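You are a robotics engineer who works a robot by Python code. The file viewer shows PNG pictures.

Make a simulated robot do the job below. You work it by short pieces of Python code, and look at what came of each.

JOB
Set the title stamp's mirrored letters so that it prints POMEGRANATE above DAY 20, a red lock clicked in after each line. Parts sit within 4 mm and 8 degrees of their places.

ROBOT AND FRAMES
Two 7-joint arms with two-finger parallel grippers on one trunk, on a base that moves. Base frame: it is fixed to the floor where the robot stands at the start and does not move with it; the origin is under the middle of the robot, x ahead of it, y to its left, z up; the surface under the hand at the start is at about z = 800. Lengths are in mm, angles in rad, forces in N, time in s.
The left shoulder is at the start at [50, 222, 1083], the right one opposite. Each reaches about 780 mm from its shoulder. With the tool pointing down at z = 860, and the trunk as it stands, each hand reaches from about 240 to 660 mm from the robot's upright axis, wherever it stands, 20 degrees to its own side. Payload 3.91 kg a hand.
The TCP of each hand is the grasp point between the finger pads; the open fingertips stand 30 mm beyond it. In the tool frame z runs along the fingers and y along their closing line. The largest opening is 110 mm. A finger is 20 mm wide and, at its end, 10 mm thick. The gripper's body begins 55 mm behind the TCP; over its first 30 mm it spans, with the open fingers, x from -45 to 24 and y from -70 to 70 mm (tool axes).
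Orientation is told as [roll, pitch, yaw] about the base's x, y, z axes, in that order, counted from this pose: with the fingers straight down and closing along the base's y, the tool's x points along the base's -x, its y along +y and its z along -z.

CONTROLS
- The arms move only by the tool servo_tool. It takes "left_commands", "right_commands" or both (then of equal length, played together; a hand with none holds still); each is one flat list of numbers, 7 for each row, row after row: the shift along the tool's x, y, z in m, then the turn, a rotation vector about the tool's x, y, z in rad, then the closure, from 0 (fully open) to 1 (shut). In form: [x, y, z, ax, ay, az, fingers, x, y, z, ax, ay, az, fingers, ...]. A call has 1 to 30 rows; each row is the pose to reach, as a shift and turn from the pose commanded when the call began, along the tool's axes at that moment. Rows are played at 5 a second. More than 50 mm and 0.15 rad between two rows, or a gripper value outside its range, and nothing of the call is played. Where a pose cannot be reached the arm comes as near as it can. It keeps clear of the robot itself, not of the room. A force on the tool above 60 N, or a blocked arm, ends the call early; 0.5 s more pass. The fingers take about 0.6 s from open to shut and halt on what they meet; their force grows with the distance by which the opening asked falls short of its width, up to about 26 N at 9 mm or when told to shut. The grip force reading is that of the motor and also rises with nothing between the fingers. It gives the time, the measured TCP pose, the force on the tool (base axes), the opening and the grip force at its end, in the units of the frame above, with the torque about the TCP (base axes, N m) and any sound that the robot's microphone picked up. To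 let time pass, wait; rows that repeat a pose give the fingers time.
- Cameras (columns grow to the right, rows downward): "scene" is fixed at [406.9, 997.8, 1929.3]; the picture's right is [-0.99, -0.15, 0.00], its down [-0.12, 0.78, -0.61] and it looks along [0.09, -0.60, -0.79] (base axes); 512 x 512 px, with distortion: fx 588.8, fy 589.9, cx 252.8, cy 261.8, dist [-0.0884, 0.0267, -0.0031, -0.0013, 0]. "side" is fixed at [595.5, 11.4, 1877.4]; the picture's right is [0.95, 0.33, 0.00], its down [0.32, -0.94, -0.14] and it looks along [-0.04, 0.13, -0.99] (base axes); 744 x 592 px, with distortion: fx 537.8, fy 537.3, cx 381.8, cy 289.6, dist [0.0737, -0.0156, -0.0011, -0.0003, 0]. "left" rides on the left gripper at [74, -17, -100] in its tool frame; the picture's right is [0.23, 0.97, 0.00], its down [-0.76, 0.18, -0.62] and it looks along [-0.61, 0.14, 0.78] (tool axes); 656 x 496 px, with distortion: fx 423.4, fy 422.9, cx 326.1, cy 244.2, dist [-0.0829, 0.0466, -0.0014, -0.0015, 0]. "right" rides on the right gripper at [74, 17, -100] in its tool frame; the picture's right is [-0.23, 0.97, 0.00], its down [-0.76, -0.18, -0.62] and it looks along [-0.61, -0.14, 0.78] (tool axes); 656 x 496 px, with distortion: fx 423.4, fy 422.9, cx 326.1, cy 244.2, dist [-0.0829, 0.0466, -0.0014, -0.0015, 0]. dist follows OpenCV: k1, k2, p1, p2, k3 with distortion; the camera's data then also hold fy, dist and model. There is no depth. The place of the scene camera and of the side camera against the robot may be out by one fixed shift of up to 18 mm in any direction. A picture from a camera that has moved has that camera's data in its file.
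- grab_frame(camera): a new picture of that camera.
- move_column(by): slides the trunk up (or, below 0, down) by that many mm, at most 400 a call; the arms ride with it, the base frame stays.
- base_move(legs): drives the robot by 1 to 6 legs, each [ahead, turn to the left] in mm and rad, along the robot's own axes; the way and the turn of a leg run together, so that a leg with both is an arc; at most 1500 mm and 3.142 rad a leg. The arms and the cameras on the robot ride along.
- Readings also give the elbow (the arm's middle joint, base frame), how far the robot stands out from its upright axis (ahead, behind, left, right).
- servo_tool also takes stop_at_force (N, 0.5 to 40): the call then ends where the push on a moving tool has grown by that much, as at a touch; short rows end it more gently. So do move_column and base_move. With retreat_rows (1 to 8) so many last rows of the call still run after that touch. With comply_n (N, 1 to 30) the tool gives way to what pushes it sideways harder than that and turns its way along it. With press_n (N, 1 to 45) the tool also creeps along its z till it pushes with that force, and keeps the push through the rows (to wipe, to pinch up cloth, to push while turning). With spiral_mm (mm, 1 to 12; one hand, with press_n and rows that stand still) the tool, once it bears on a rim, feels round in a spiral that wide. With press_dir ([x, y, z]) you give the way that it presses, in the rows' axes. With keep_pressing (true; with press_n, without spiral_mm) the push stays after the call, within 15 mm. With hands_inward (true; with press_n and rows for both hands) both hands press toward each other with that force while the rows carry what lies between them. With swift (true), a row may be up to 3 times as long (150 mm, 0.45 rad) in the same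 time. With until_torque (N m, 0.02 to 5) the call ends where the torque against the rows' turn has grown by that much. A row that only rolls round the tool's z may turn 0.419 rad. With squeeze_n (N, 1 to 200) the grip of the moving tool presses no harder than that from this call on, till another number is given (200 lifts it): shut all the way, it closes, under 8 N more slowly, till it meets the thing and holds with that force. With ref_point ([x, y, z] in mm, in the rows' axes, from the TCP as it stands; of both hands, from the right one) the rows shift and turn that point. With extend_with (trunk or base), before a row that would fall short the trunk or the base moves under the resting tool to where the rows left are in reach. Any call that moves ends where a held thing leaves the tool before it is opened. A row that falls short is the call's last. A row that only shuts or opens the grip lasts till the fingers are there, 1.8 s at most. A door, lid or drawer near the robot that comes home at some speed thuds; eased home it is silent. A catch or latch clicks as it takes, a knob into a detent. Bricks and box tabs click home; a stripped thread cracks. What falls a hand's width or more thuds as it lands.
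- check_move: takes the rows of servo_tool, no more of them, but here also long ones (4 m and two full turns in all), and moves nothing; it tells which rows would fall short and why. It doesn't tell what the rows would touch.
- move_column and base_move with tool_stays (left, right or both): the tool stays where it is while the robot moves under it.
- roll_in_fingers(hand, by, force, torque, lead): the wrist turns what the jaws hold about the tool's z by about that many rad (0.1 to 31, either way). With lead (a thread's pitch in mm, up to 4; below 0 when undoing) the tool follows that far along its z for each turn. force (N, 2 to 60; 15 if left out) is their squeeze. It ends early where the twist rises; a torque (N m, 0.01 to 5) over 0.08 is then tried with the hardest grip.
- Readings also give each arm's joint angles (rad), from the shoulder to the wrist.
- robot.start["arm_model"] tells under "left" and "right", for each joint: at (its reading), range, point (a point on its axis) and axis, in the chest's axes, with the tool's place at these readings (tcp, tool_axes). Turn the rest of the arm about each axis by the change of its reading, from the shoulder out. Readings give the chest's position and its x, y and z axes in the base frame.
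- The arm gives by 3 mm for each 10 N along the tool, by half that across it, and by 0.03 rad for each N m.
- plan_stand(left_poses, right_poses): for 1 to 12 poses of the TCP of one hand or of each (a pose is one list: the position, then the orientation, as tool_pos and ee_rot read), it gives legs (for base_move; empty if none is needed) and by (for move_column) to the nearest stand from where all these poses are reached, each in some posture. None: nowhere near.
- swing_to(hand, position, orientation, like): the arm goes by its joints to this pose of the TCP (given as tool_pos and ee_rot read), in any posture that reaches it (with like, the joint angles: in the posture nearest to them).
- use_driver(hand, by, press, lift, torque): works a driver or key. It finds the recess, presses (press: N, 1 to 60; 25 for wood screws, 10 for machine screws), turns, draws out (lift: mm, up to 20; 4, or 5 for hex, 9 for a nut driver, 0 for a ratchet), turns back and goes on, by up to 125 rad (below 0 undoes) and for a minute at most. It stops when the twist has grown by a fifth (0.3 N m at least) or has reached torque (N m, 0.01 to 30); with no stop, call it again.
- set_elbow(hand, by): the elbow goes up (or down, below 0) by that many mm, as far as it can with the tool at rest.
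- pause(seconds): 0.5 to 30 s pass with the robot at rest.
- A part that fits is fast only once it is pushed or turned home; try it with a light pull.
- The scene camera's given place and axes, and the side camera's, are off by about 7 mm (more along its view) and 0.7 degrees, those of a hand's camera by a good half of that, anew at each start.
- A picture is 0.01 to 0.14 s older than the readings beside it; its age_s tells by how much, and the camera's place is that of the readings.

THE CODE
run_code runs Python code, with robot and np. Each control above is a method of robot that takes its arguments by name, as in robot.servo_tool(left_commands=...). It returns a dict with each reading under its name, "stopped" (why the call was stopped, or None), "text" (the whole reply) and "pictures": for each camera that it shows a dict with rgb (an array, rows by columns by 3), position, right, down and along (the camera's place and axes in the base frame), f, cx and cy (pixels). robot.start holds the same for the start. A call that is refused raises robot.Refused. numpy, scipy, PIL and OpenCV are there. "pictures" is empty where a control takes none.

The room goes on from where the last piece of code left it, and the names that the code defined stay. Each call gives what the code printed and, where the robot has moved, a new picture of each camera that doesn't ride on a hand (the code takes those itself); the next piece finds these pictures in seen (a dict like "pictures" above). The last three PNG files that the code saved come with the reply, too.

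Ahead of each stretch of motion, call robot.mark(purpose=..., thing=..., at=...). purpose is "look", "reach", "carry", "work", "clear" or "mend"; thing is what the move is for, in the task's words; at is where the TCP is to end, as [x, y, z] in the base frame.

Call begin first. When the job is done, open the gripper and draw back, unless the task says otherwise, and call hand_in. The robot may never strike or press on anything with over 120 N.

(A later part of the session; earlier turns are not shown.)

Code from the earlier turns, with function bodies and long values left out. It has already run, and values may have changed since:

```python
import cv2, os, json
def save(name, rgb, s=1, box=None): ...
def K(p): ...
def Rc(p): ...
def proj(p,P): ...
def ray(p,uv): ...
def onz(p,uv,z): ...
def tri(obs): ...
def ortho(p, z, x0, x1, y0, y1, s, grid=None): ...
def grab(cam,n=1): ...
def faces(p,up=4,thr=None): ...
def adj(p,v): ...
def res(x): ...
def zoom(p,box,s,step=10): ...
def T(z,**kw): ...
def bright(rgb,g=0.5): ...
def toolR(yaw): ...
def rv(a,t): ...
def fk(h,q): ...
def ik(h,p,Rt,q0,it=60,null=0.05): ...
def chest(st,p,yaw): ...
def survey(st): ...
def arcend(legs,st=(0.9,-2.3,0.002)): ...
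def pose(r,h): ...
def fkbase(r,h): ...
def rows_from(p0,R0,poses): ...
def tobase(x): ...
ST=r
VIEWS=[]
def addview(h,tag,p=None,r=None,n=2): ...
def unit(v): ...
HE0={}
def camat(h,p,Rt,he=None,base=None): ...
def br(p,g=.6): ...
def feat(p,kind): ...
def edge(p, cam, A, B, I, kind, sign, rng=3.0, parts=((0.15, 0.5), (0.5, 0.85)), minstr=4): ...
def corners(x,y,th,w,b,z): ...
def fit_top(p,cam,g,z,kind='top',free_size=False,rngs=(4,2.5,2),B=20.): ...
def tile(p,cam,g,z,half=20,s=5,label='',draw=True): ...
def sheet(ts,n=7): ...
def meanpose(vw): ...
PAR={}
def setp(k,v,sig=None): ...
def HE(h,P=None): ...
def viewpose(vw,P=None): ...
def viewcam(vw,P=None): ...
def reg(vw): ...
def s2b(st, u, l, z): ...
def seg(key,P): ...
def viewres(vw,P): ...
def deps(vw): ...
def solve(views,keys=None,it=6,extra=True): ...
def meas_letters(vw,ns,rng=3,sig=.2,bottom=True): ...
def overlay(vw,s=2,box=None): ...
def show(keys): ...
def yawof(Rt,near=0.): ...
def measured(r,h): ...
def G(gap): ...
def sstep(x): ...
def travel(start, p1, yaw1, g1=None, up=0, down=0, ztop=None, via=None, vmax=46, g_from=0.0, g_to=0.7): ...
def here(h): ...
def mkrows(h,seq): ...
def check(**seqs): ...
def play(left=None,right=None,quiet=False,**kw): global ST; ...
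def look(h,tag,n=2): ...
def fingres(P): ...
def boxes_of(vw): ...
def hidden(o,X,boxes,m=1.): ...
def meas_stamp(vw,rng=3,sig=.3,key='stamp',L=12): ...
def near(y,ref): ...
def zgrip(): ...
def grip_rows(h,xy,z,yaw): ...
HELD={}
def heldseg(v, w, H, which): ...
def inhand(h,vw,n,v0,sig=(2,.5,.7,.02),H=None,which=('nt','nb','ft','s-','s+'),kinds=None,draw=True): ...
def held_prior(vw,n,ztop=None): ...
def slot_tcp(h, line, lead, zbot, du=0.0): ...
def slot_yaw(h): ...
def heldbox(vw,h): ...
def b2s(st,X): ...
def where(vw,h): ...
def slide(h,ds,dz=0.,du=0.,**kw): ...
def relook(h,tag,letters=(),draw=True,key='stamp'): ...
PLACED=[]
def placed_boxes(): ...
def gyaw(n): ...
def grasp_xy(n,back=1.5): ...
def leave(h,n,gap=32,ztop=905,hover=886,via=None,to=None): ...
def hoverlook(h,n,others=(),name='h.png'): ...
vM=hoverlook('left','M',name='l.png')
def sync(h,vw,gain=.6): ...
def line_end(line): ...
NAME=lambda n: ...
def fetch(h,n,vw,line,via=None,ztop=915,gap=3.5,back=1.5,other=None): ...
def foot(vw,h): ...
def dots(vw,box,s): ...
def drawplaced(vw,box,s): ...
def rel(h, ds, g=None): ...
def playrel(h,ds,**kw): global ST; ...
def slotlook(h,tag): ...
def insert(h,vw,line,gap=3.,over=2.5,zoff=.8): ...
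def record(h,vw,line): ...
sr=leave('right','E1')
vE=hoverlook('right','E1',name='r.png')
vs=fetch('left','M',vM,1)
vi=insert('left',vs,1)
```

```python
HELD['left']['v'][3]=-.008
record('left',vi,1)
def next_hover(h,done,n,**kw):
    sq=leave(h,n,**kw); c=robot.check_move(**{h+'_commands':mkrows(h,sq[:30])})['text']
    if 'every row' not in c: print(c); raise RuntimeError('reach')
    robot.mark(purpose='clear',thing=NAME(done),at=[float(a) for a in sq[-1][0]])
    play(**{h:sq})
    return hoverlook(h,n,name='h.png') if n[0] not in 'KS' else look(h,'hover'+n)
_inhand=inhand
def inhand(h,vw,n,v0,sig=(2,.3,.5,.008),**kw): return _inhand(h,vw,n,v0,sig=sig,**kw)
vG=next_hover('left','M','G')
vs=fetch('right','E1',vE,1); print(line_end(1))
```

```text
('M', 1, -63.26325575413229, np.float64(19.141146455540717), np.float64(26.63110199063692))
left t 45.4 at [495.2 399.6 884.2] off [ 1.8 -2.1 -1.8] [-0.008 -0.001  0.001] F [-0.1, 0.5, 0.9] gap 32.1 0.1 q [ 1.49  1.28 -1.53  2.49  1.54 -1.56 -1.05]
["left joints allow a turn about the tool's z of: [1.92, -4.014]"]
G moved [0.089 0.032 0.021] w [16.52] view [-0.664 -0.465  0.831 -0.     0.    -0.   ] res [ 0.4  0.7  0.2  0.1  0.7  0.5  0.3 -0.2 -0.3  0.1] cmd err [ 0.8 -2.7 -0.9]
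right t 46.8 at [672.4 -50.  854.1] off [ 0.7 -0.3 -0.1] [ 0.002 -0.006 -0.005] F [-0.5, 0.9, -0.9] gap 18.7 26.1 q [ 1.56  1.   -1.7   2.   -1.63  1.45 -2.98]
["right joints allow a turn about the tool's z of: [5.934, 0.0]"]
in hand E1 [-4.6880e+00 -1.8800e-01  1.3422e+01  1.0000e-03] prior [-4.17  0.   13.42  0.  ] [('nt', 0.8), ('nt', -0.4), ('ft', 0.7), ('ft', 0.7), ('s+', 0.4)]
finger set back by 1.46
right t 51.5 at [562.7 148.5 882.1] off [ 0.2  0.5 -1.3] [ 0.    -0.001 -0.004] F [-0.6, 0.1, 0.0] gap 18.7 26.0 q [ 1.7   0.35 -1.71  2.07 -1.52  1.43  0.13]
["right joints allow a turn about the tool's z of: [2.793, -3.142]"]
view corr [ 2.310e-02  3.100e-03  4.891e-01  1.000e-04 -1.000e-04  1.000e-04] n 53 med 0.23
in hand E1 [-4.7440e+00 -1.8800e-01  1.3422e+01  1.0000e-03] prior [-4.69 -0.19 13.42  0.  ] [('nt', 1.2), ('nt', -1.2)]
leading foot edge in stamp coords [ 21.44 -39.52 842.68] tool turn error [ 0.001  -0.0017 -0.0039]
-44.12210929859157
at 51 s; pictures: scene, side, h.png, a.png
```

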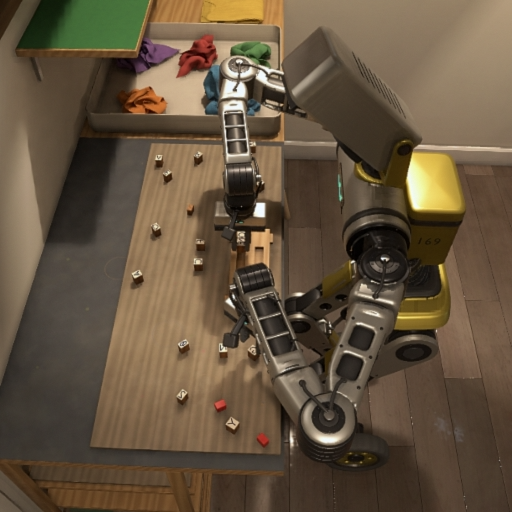

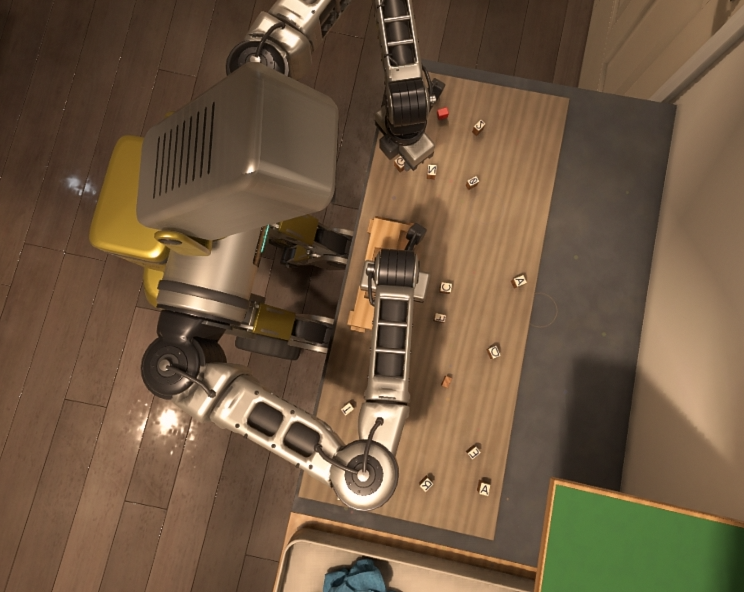

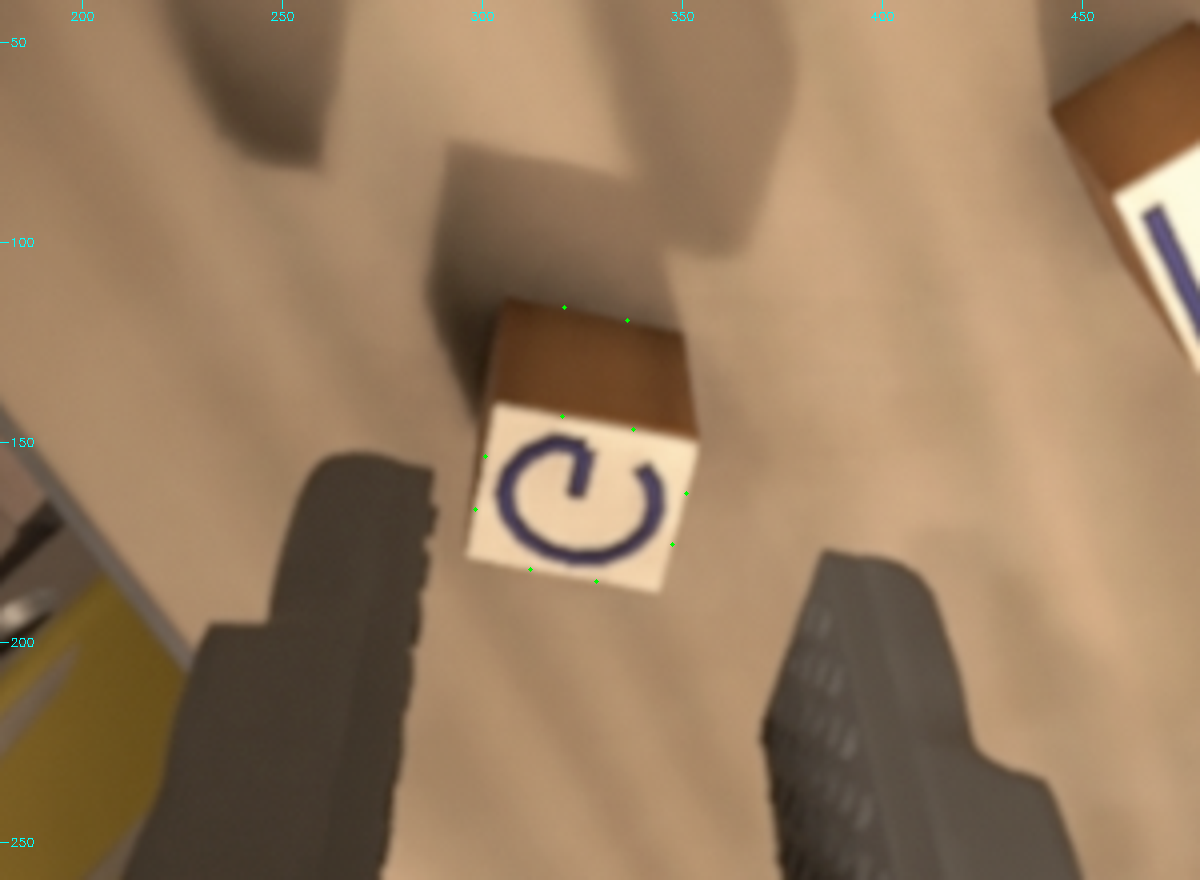

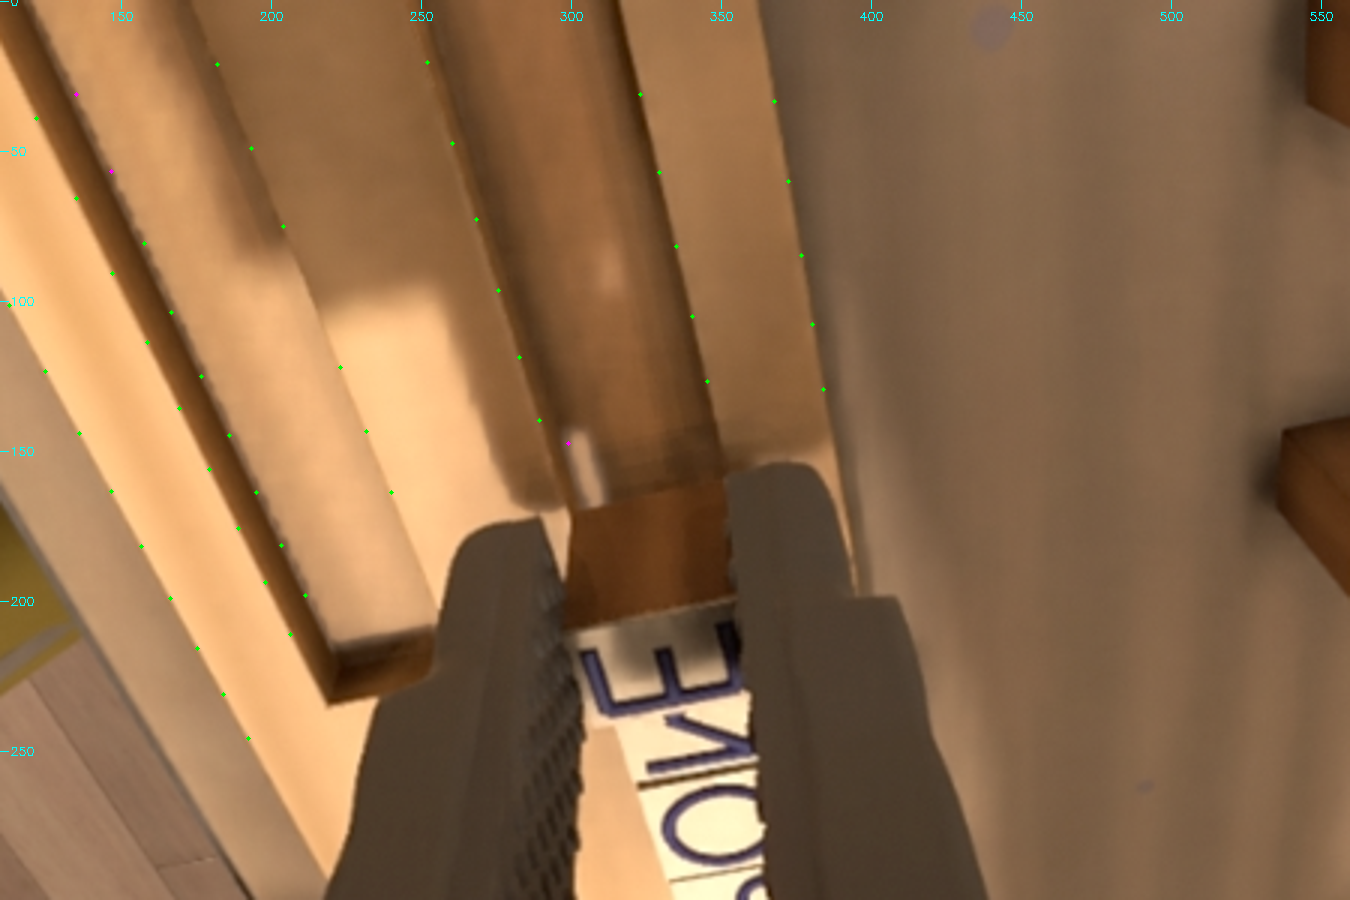

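```python
YC={'left':-.15,'right':.1}
def inhand(h,vw,n,v0,sig=(2,.1,.5,.008),**kw):
    v0=np.array(v0,float); v0[1]=YC[h]; return _inhand(h,vw,n,v0,sig=sig,**kw)
HELD['right']['v'][1]=.1
vi=insert('right',vs,1,gap=3.5,over=4.2)
```

```text
right t 54.5 at [563.2 143.5 868.8] F [0.2, 2.2, -1.0] gap 18.7 25.8
["stopped in row 13 (right hand): the force on the tool changed by as much as was asked; the commanded pose now lies on the row's line, as far along as the tool got"]
view corr [-6.516e-01 -8.550e-02 -1.211e-01  3.000e-04 -2.000e-04  7.000e-04] n 53 med 0.24
in hand E1 [-4.7280e+00  1.0000e-01  1.3422e+01  1.0000e-03] prior [-4.69  0.1  13.42  0.  ] [('nt', 1.0), ('nt', -1.0)]
leading foot edge in stamp coords [ 20.63 -44.47 828.66] tool turn error [ 0.0096 -0.0009 -0.001 ]
wanted 21.0 -44.12 827.52
at 54 s; pictures: scene, side, a.png
```

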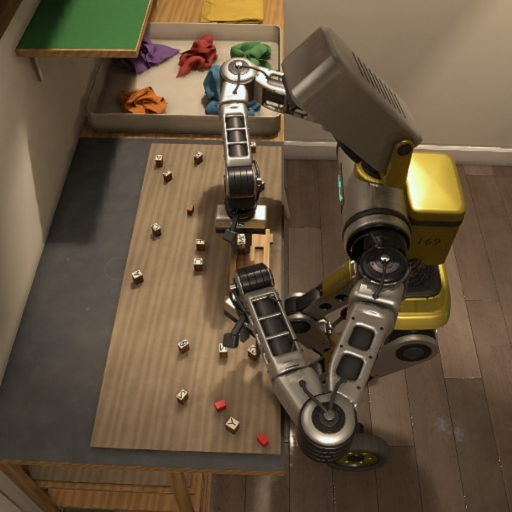

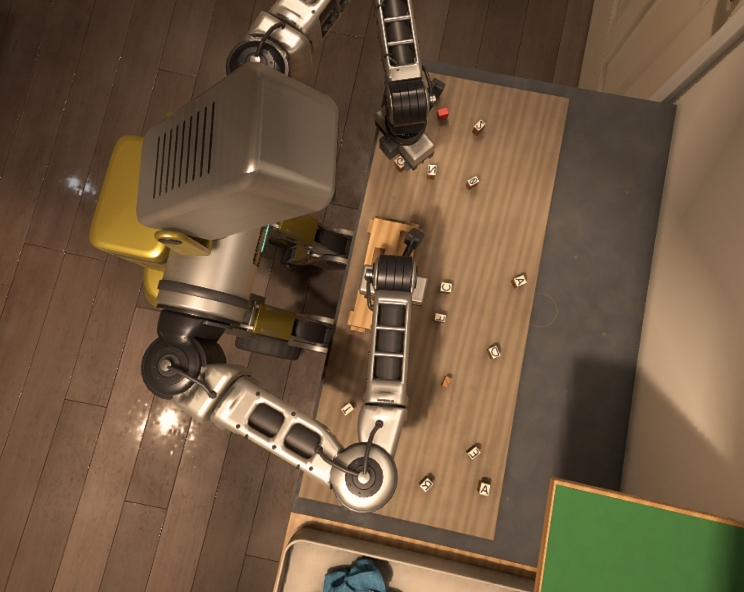

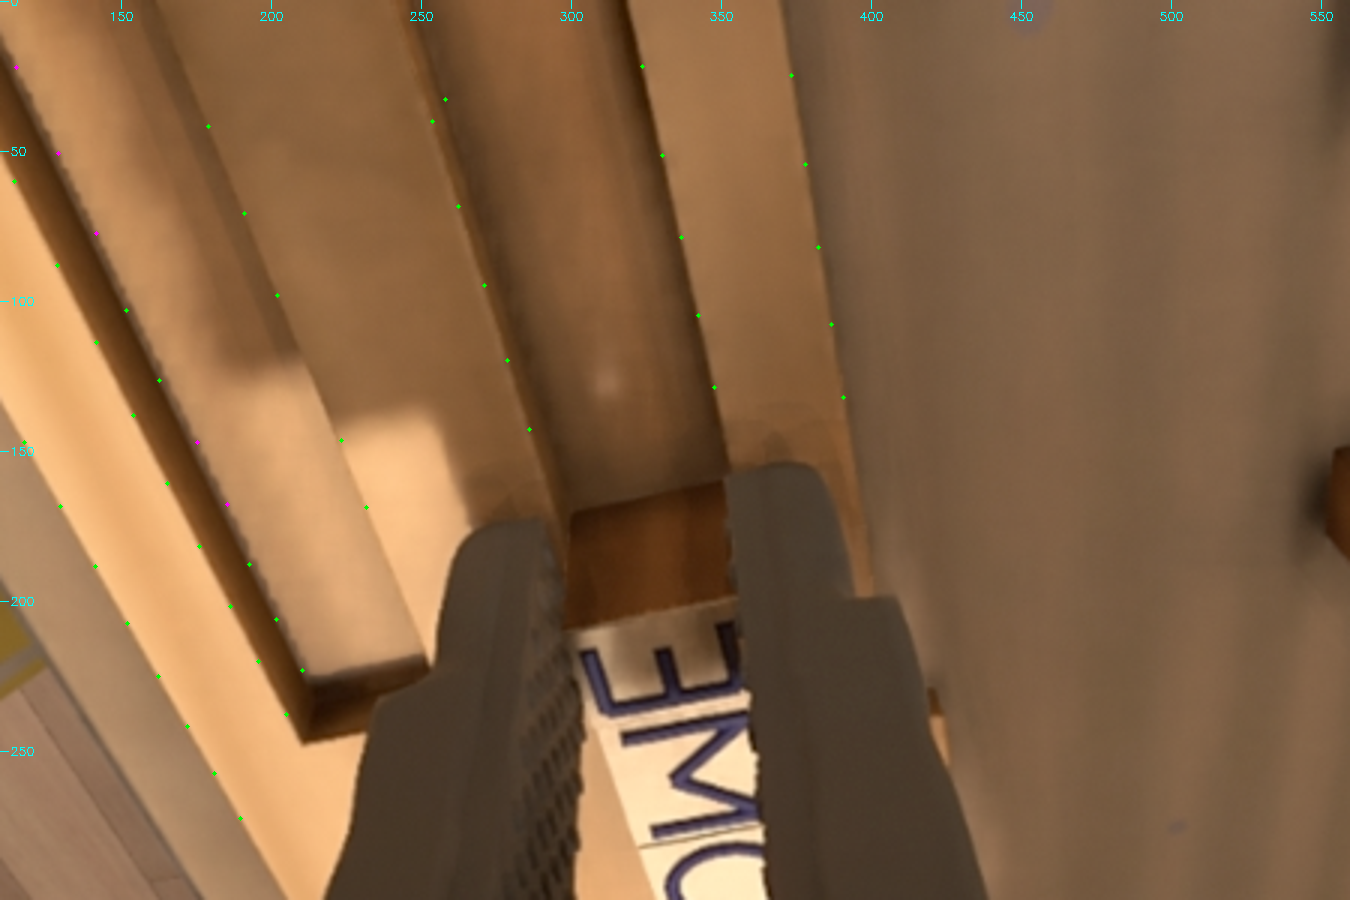

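```python
record('right',vi,1)
for vw in VIEWS:
    if vw['h'] in HE0 and vw['tag']=='start': vw['E']=[e for e in vw['E'] if not(e[0][0] in('top','bot') and e[0][1] in('R','N','D','E1','P'))]
PAR['wR'][:]=15.2; PAR['LR'][:2]=[737.3,-167.4]
for vw in VIEWS:
    if vw['h'] in('side','scene'): meas_letters(vw,['R'],1.5)
solve(VIEWS,keys={'LR','LN','LD'},it=3,extra=False); print(PAR['LR'],PAR['LN'],PAR['LD'])
vR=next_hover('right','E1','R')
vs=fetch('left','G',vG,1); print(line_end(1))
```

```text
('E1', 1, -44.468405774986756, np.float64(12.952069152299323), np.float64(26.63110199063692))
[ 736.48780661 -167.64791679    1.10906528] [556.30271434 404.01426911   1.78864135] [781.71091419 102.58279393   2.31666372]
right t 57.2 at [ 733.2 -167.4  888.6] off [-0.1 -1.3  2.6] [-0.006  0.002 -0.003] F [0.5, -0.3, -0.3] gap 31.1 0.2 q [ 1.65  1.14 -1.69  1.7  -1.55  1.53 -2.01]
["right joints allow a turn about the tool's z of: [4.887, -0.873]"]
R moved [-0.854 -0.003 -0.005] w [11.67] view [0.201 0.145 0.173 0.    0.    0.   ] res [-0.7  0.8  0.1  0.1  0.4 -0.6  0.6  0.6] cmd err [ 0.4 -1.2  3.2]
left t 58.7 at [492.8 403.3 853.7] off [-0.7  1.4 -0.5] [-0.    -0.001 -0.001] F [0.4, -0.3, -0.3] gap 19.2 25.9 q [ 1.41  1.28 -1.58  2.48  1.41 -1.51 -1.03]
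["left joints allow a turn about the tool's z of: [1.92, -4.014]"]
in hand G [-3.2290e+00 -1.1200e-01  1.3268e+01  5.0000e-03] prior [-4.02 -0.15 13.5   0.  ] [('nt', 2.1), ('nt', -0.8), ('nb', 0.0), ('nb', -0.2), ('ft', -0.9), ('ft', 1.7), ('s-', -0.0), ('s+', -1.8)]
finger set back by 1.79
left t 61.2 at [561.1 161.5 884.6] off [0.3 0.8 1.4] [-0.005 -0.    -0.005] F [-0.4, 0.4, 1.0] gap 19.2 26.4 q [ 1.54  0.26 -1.57  2.    1.54 -1.57  0.18]
["left joints allow a turn about the tool's z of: [3.142, -2.793]"]
view corr [-1.1408e+00  2.7900e-01  1.2190e-01  8.0000e-04  1.0000e-04  4.0000e-04] n 51 med 0.47
in hand G [-2.9200e+00 -1.5000e-01  1.3268e+01  5.0000e-03] prior [-3.230e+00 -1.500e-01  1.327e+01  1.000e-02] [('nt', 0.9), ('nt', -0.9)]
leading foot edge in stamp coords [ 20.45 -27.46 844.83] tool turn error [-0.0039  0.0002 -0.0041]
-31.516336622687433
at 61 s; pictures: scene, side, h.png, a.png
```

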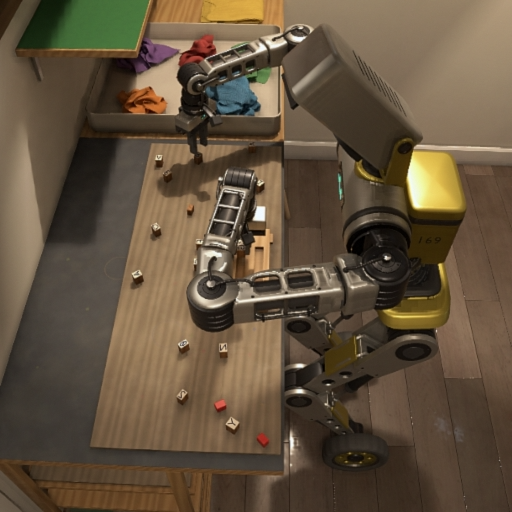

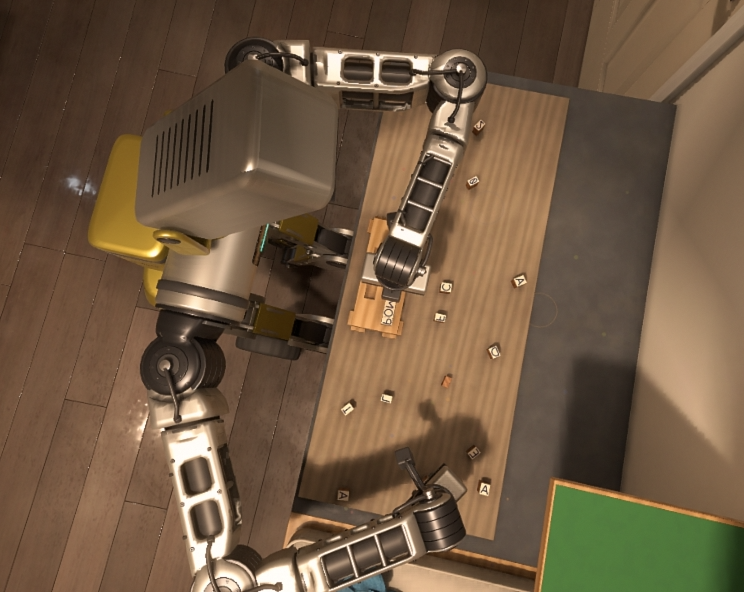

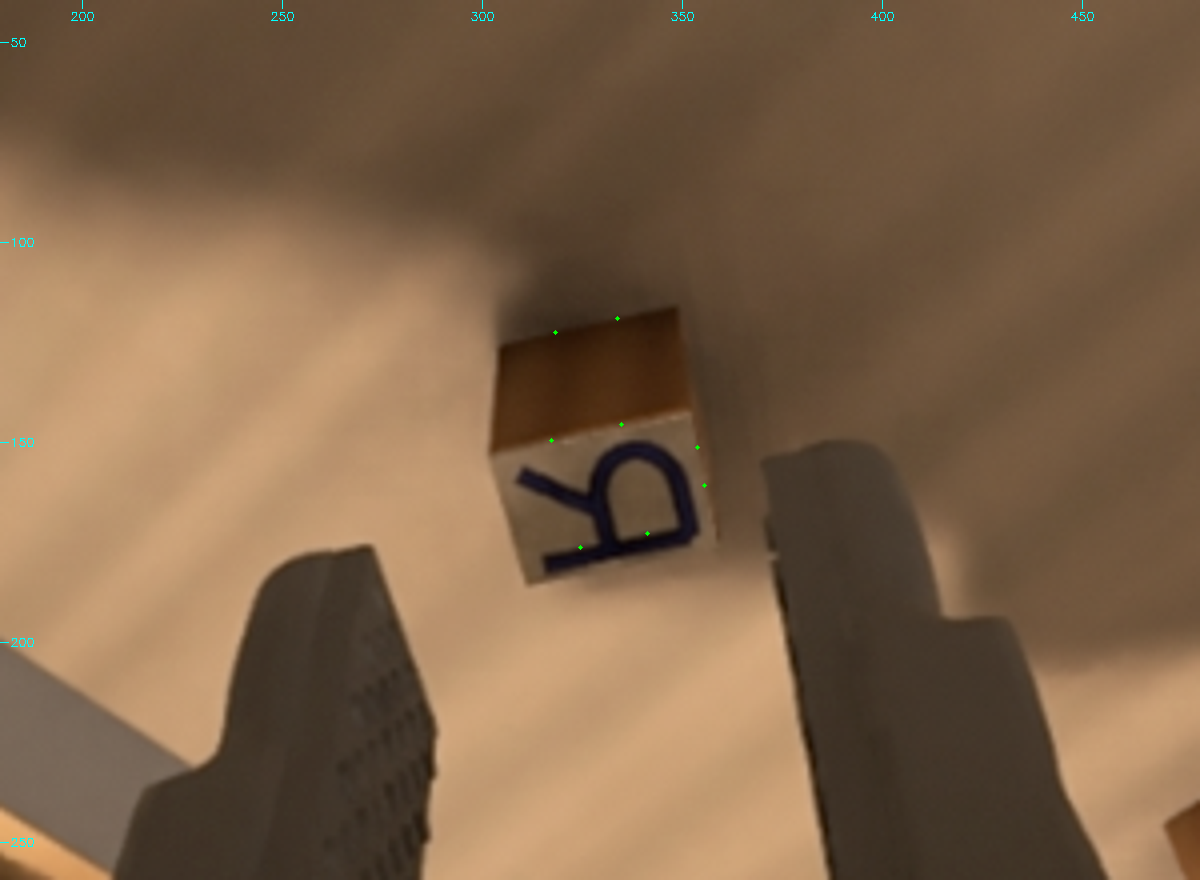

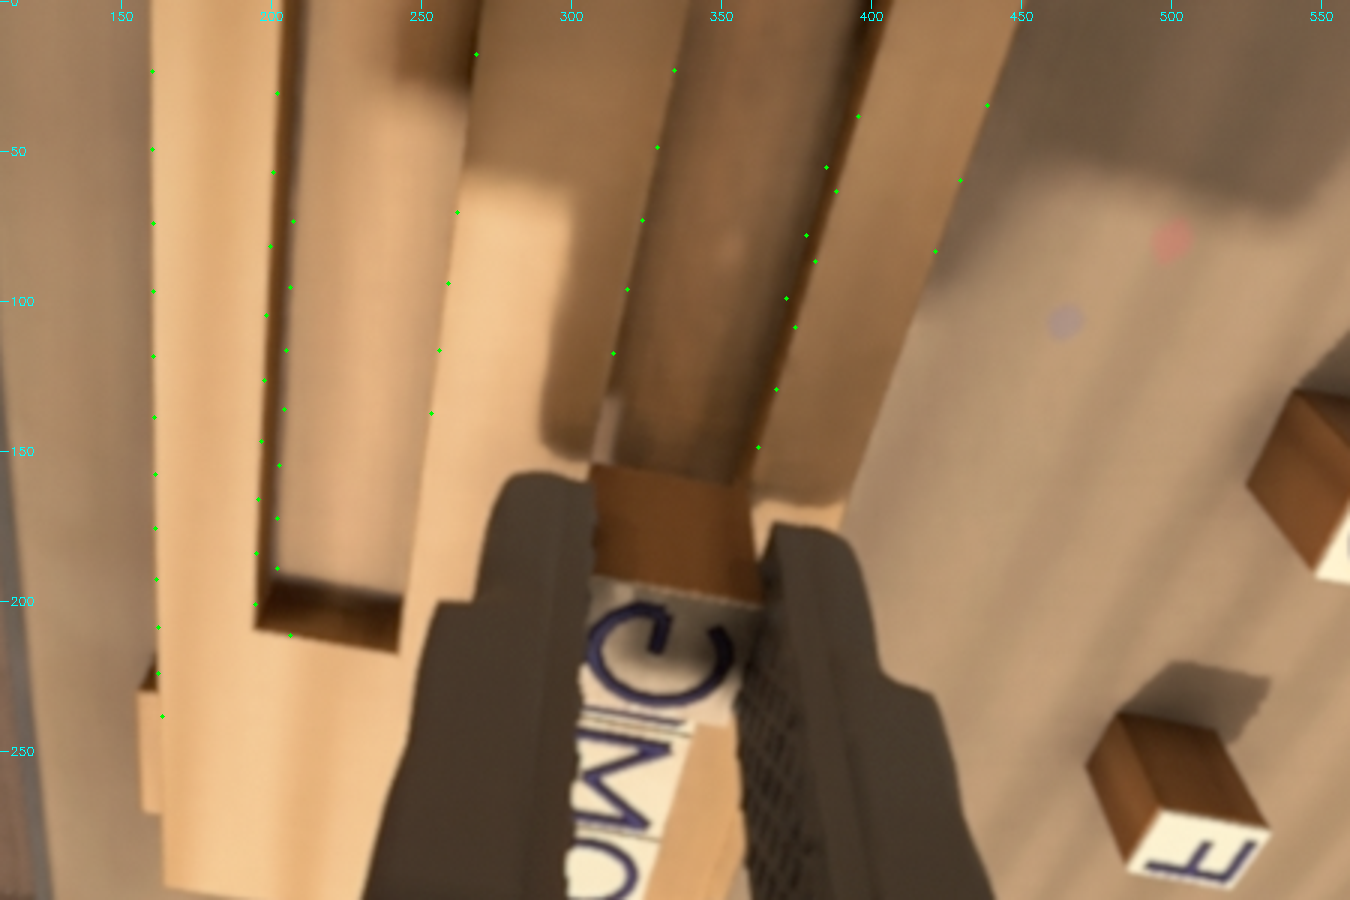

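```python
def held_yaw(h,vw,hd=None,verbose=True):
    hd=hd or HELD[h]; cam=camat(h,np.zeros(3),np.eye(3),he=HE(h),base=vw['c0']); out={}
    for k,kind,sg in (('nt','top',-1),('nb','blue',1)):
        A,B,I=heldseg(hd['v'],hd['w'],hd['H'],k); E=edge(vw['p'],cam,A,B,I,kind,sg,3,parts=[(t,t+.12) for t in np.arange(.08,.85,.12)],minstr=1.5)
        if len(E)<4: continue
        X=onz(cam,[e[1] for e in E],A[2]); c=np.polyfit(X[:,1],X[:,0],1); rs=X[:,0]-np.polyval(c,X[:,1])
        out[k]=(round(float(np.degrees(-c[0])),2),round(float(rs.std()),3),len(E),round(float(c[1]-A[0]),2))
    if verbose: print(vw['tag'],out)
    return out
byt=lambda t:[a for a in VIEWS if a['tag']==t][-1]
for t in ('gripG','slotG'): held_yaw('left',byt(t))
for t in ('gripP','slotP','inP'): held_yaw('left',byt(t),dict(v=np.array([.63,-.15,12.7,-.012]),w=13.67,H=26.6))
for t in ('gripE1','slotE1','inE1'): held_yaw('right',byt(t),dict(v=np.array([-4.69,.1,13.42,0]),w=12.95,H=26.6))
for t in ('gripO','slotO','inO'): held_yaw('right',byt(t),dict(v=np.array([-3.45,.1,14.4,0]),w=17.33,H=26.6))
def by_corners(vw,n,px,z=None,box=(180,40),s=4):
    uv=np.array(px,float)/s+box-.5+.5/s; X=onz(viewcam(vw),uv,z or PAR['z'][0]); c=X.mean(0)
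    b=((X[1]-X[0])+(X[2]-X[3]))/2; w=((X[3]-X[0])+(X[2]-X[1]))/2
    th=np.arctan2(b[1],b[0]); print(n,c.round(2),'th',np.degrees(th).round(1),'B',np.linalg.norm(b).round(2),'w',np.linalg.norm(w).round(2),'angle of w',np.degrees(np.arctan2(w[1],w[0])).round(1))
    return c,th,np.linalg.norm(w)
c,th,w=by_corners(vR,'R',[(489,454),(692,410),(717,548),(526,584)]); print(PAR['LR'])
save('b.png',np.hstack([dots(byt('gripG'),(285,135,385,255),6),dots(byt('slotG'),(285,135,385,255),6)]))
```

```text
gripG {'nt': (-3.17, 0.106, 7, 0.06), 'nb': (-0.95, 0.057, 7, -0.0)}
slotG {'nt': (-2.21, 0.068, 7, 0.36)}
gripP {'nt': (0.3, 0.037, 7, -0.07), 'nb': (-0.82, 0.021, 7, -0.09)}
slotP {'nt': (-0.14, 0.01, 7, 0.0), 'nb': (-0.4, 0.022, 7, -0.22)}
inP {'nt': (-0.32, 0.026, 7, -0.01), 'nb': (-0.48, 0.036, 7, -0.1)}
gripE1 {'nt': (-0.79, 0.049, 7, 0.06)}
slotE1 {'nt': (-2.38, 0.136, 7, -0.01), 'nb': (-1.67, 0.622, 6, -0.1)}
inE1 {'nt': (-2.19, 0.123, 7, -0.01), 'nb': (0.05, 0.041, 7, -0.17)}
gripO {'nt': (1.03, 0.014, 7, -0.03), 'nb': (1.05, 0.052, 7, -0.0)}
slotO {'nt': (0.5, 0.016, 7, 0.02)}
inO {'nt': (-0.05, 0.012, 7, 0.04), 'nb': (0.54, 0.019, 7, 0.01)}
R [ 737.1  -168.17  840.57] th 62.9 B 19.55 w 14.87 angle of w -27.8
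[ 735.63331857 -167.65121407    1.1038564 ]
at 61 s; pictures: b.png
```

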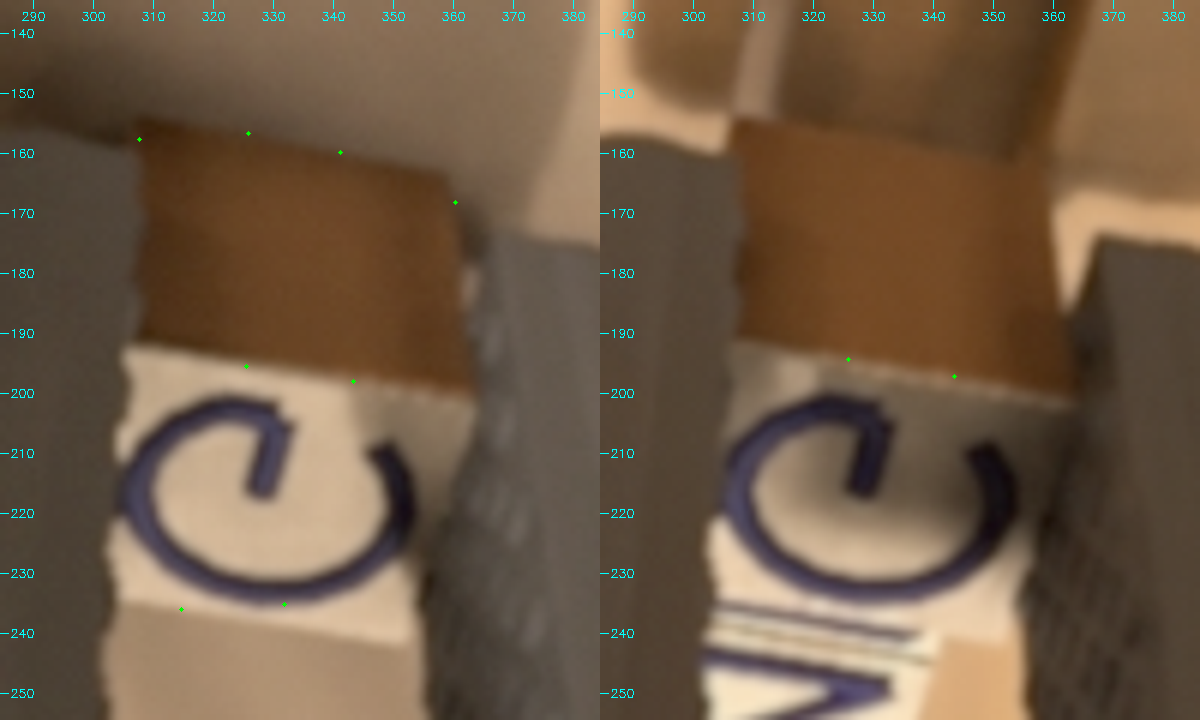

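```python
def setletter(n,c,th,w=None):
    PAR['L'+n][:]=[c[0],c[1],near(th,PAR['L'+n][2])]
    if w: PAR['w'+n[0]][:]=w
    for a in VIEWS: a['E']=[e for e in a['E'] if not(e[0][0] in('top','bot') and e[0][1]==n)]
setletter('R',c,th,14.8)
vi=insert('left',vs,1,gap=3.,over=3.8,zoff=.6)
```

```text
left t 62.5 at [562.  160.2 875.8] F [0.1, 0.5, -0.6] gap 19.2 25.7
["stopped in row 4 (left hand): the force on the tool changed by as much as was asked; the commanded pose now lies on the row's line, as far along as the tool got"]
view corr [-1.1265e+00  3.8310e-01 -2.4610e-01  9.0000e-04 -2.0000e-04 -2.0000e-04] n 46 med 0.45
in hand G [-2.9330e+00 -1.5000e-01  1.3268e+01  5.0000e-03] prior [-3.230e+00 -1.500e-01  1.327e+01  1.000e-02] [('nt', 0.7), ('nt', -0.7)]
leading foot edge in stamp coords [ 21.13 -28.16 836.29] tool turn error [-0.0032  0.001  -0.0046]
wanted 21.0 -31.52 827.52
at 63 s; pictures: scene, side, a.png
```

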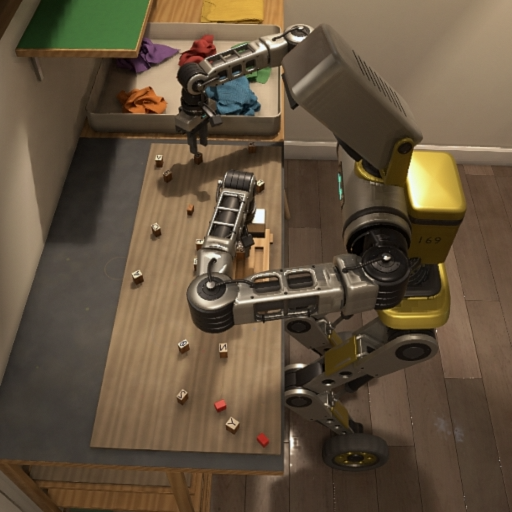

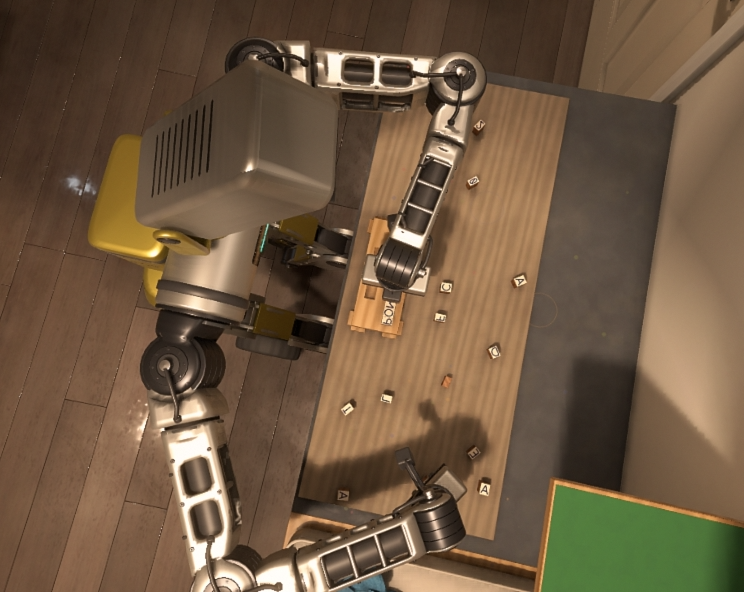

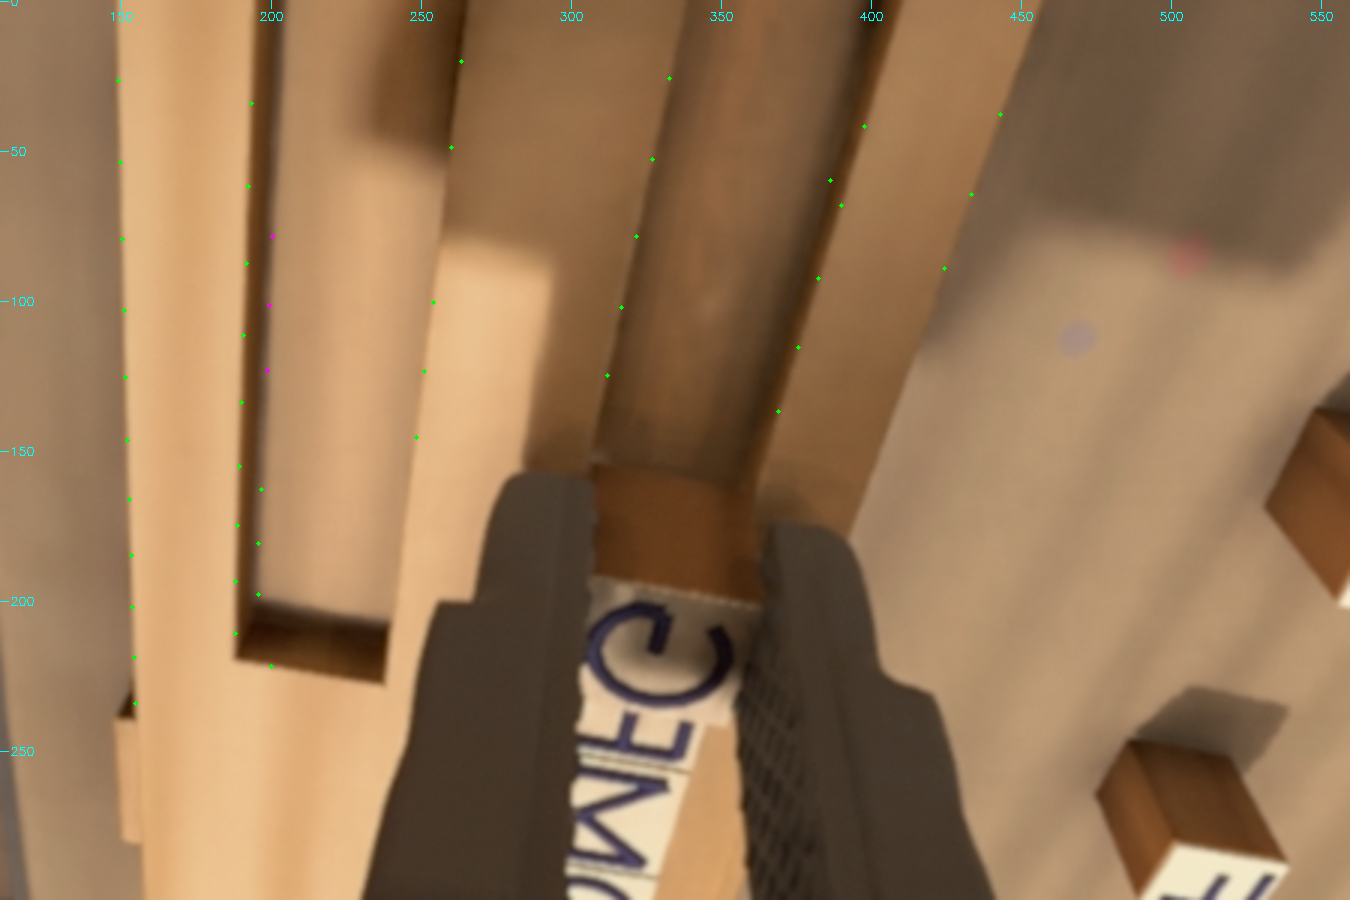

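```python
print(ST['left_torque'],ST['left_wrist_force'])
vi2=look('left','rimG',6); vi2['boxes']=vi['boxes']; PAR['v%d'%vi2['id']]=PAR['v%d'%vi['id']].copy()
def toolview(vw,h,z,s=16,xr=(-16,22),yr=(-16,16),g=.6):
    cam=camat(h,np.zeros(3),np.eye(3),he=HE(h),base=vw['c0'])
    xs=xr[1]-(np.arange(int((xr[1]-xr[0])*s))+.5)/s; ys=yr[0]+(np.arange(int((yr[1]-yr[0])*s))+.5)/s
    X,Y=np.meshgrid(xs,ys,indexing='ij'); uv=proj(cam,np.stack([X,Y,np.full_like(X,z)],-1)).astype(np.float32)
    im=cv2.remap(vw['p']['rgb'],uv[...,0],uv[...,1],cv2.INTER_CUBIC).astype(float); im=np.clip(im/np.percentile(im,92),0,1)**g*255; im=im.astype(np.uint8).copy()
    for y in range(int(yr[0])+1,int(yr[1])):
        c=int((y-yr[0])*s); cv2.line(im,(c,0),(c,14 if y%5==0 else 7),(0,255,255),1)
        if y%5==0: cv2.putText(im,str(y),(c-8,28),0,.45,(0,255,255),1)
    for x in range(int(xr[0])+1,int(xr[1])):
        r=int((xr[1]-x)*s); cv2.line(im,(0,r),(14 if x%5==0 else 7,r),(0,255,255),1)
        if x%5==0: cv2.putText(im,str(x),(16,r+4),0,.45,(0,255,255),1)
    return im
hd=HELD['left']; save('b.png',toolview(vi2,'left',hd['v'][2]+hd['H'],s=30,xr=(-5,22),g=1.))
```

```text
[0.03, -0.01, 0.0] [0.1, 0.5, -0.6]
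at 63 s; pictures: b.png
```

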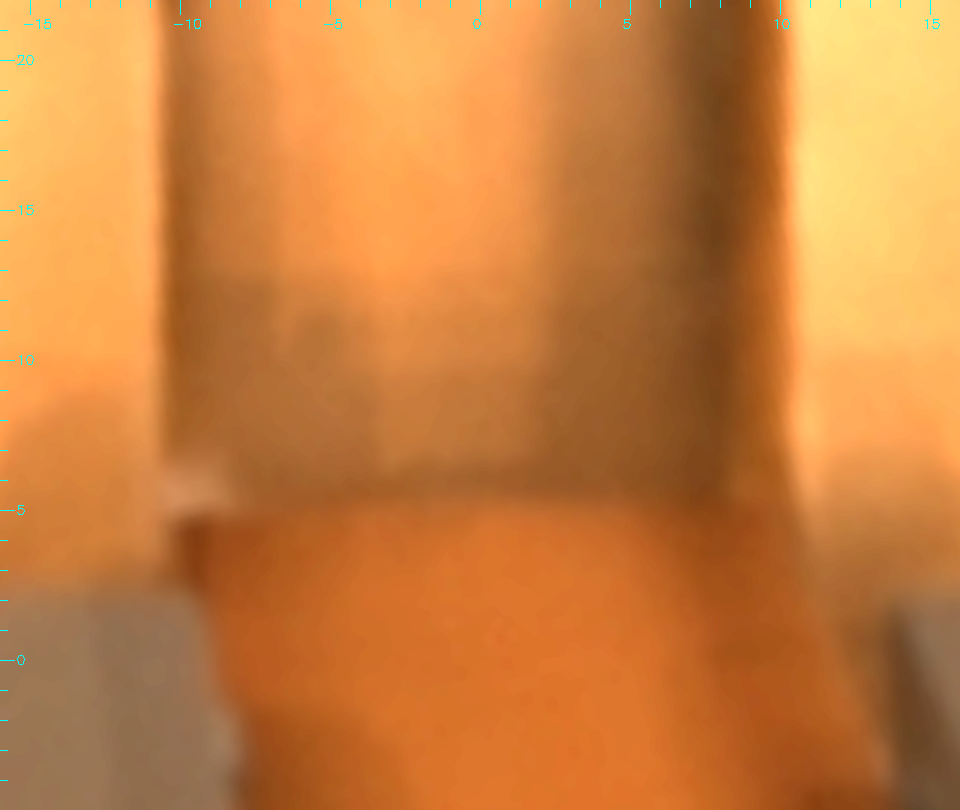

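```python
robot.mark(purpose='work',thing='letter G',at=[float(a) for a in slot_tcp('left',1,line_end(1),PAR['sd'][1])])
r=playrel('left',[(0,0,0)]*2,press_n=5,spiral_mm=1.5)
vi=slotlook('left','inG')
```

```text
left t 80.5 at [561.9 159.3 867. ] F [-3.1, 3.4, 4.6] gap 18.6 26.7
['the left tool went since the first touch: [0.3, -0.9, 0.1]']
view corr [-1.0772e+00  6.5890e-01 -1.3950e-01  7.0000e-04 -6.0000e-04 -2.3000e-03] n 48 med 0.53
in hand G [-3.0280e+00 -1.5000e-01  1.3268e+01  5.0000e-03] prior [-3.230e+00 -1.500e-01  1.327e+01  1.000e-02] [('nt', 1.0), ('nt', -1.0)]
leading foot edge in stamp coords [ 21.37 -28.52 827.21] tool turn error [0.0024 0.0021 0.0142]
at 80 s; pictures: scene, side, a.png
```

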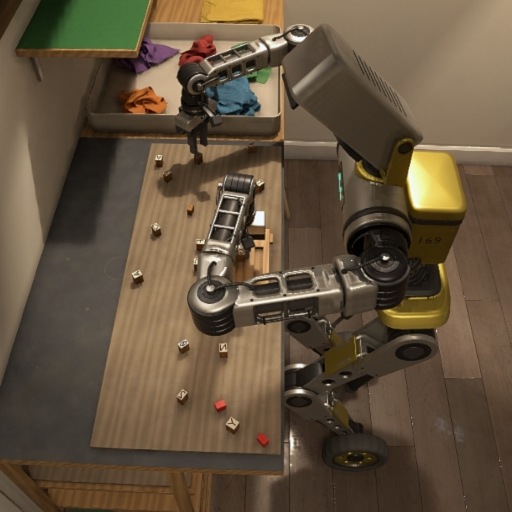

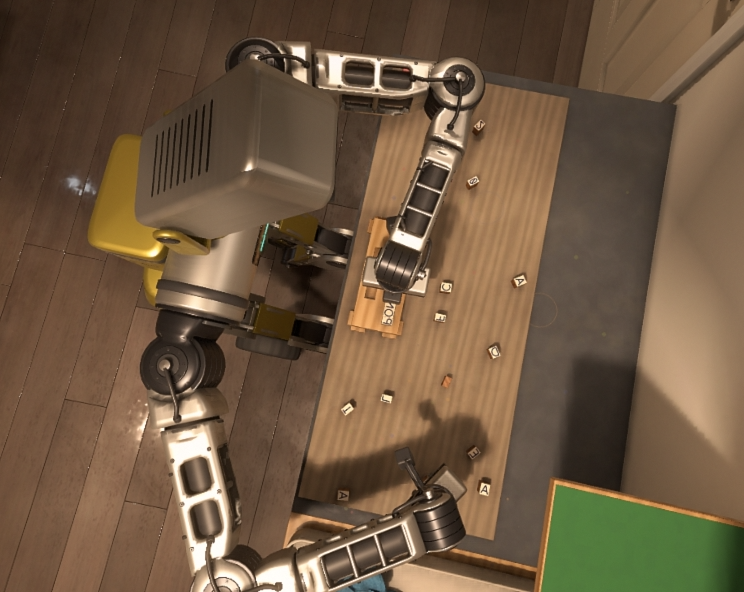

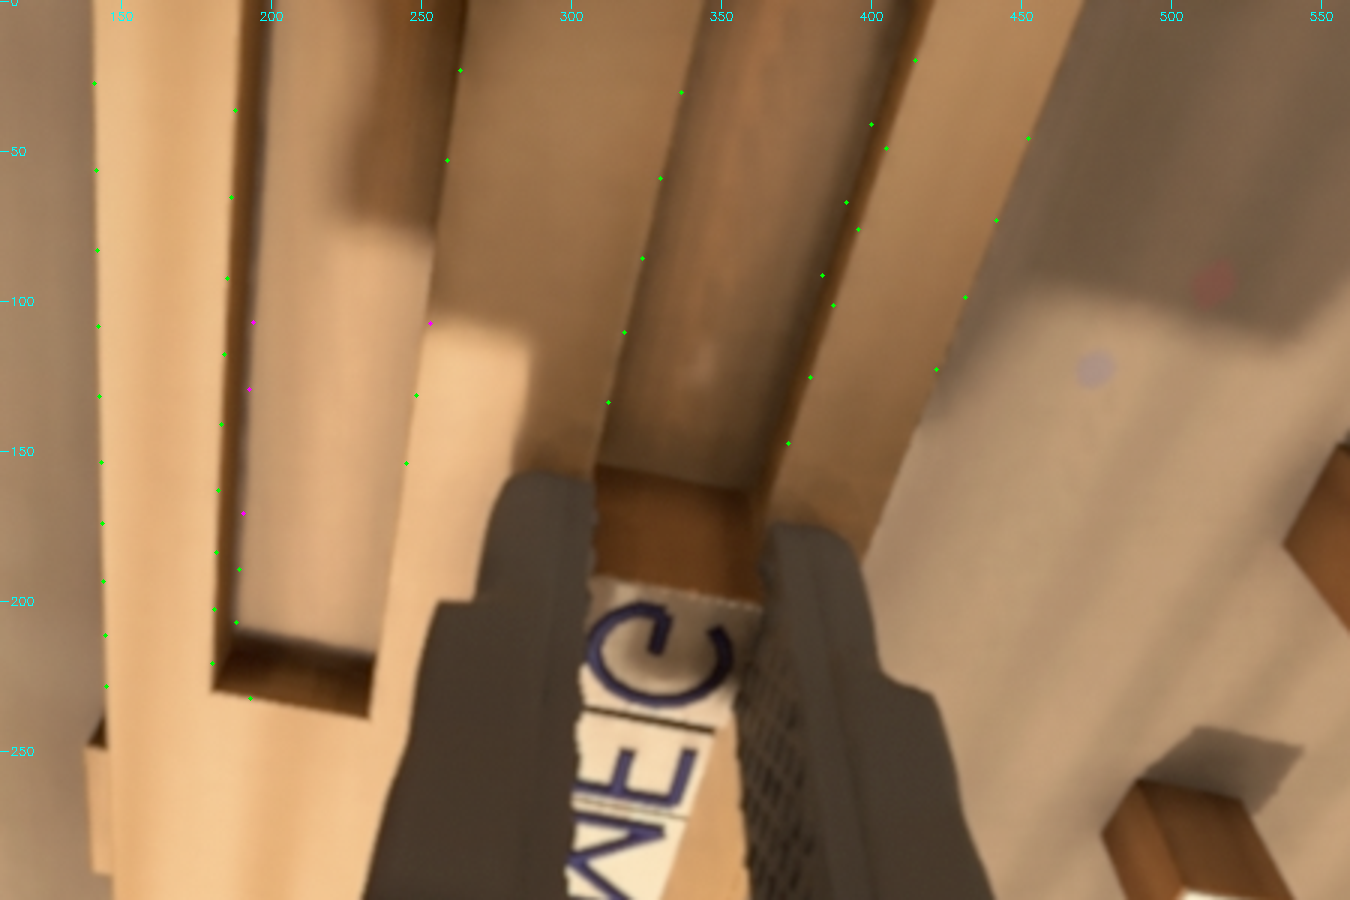

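```python
r=playrel('left',[(-.6,0,1.6)]+[(-.6,-d,1.8) for d in np.arange(1,6.3,.75)],stop_at_force=4)
vi=slotlook('left','inG'); print(line_end(1))
```

```text
left t 82.2 at [562.7 157.  867.5] F [-0.3, 2.9, -0.7] gap 18.6 25.9
["stopped in row 6 (left hand): the force on the tool changed by as much as was asked; the commanded pose now lies on the row's line, as far along as the tool got"]
view corr [-1.1755e+00  6.1400e-01 -1.4030e-01  1.3000e-03 -5.0000e-04 -3.0000e-04] n 49 med 0.47
in hand G [-2.9730e+00 -1.5000e-01  1.3268e+01  5.0000e-03] prior [-3.230e+00 -1.500e-01  1.327e+01  1.000e-02] [('nt', 0.7), ('nt', -0.7)]
leading foot edge in stamp coords [ 21.26 -30.67 827.31] tool turn error [ 0.0071  0.0015 -0.001 ]
-31.516336622687433
at 82 s; pictures: scene, side, a.png
```

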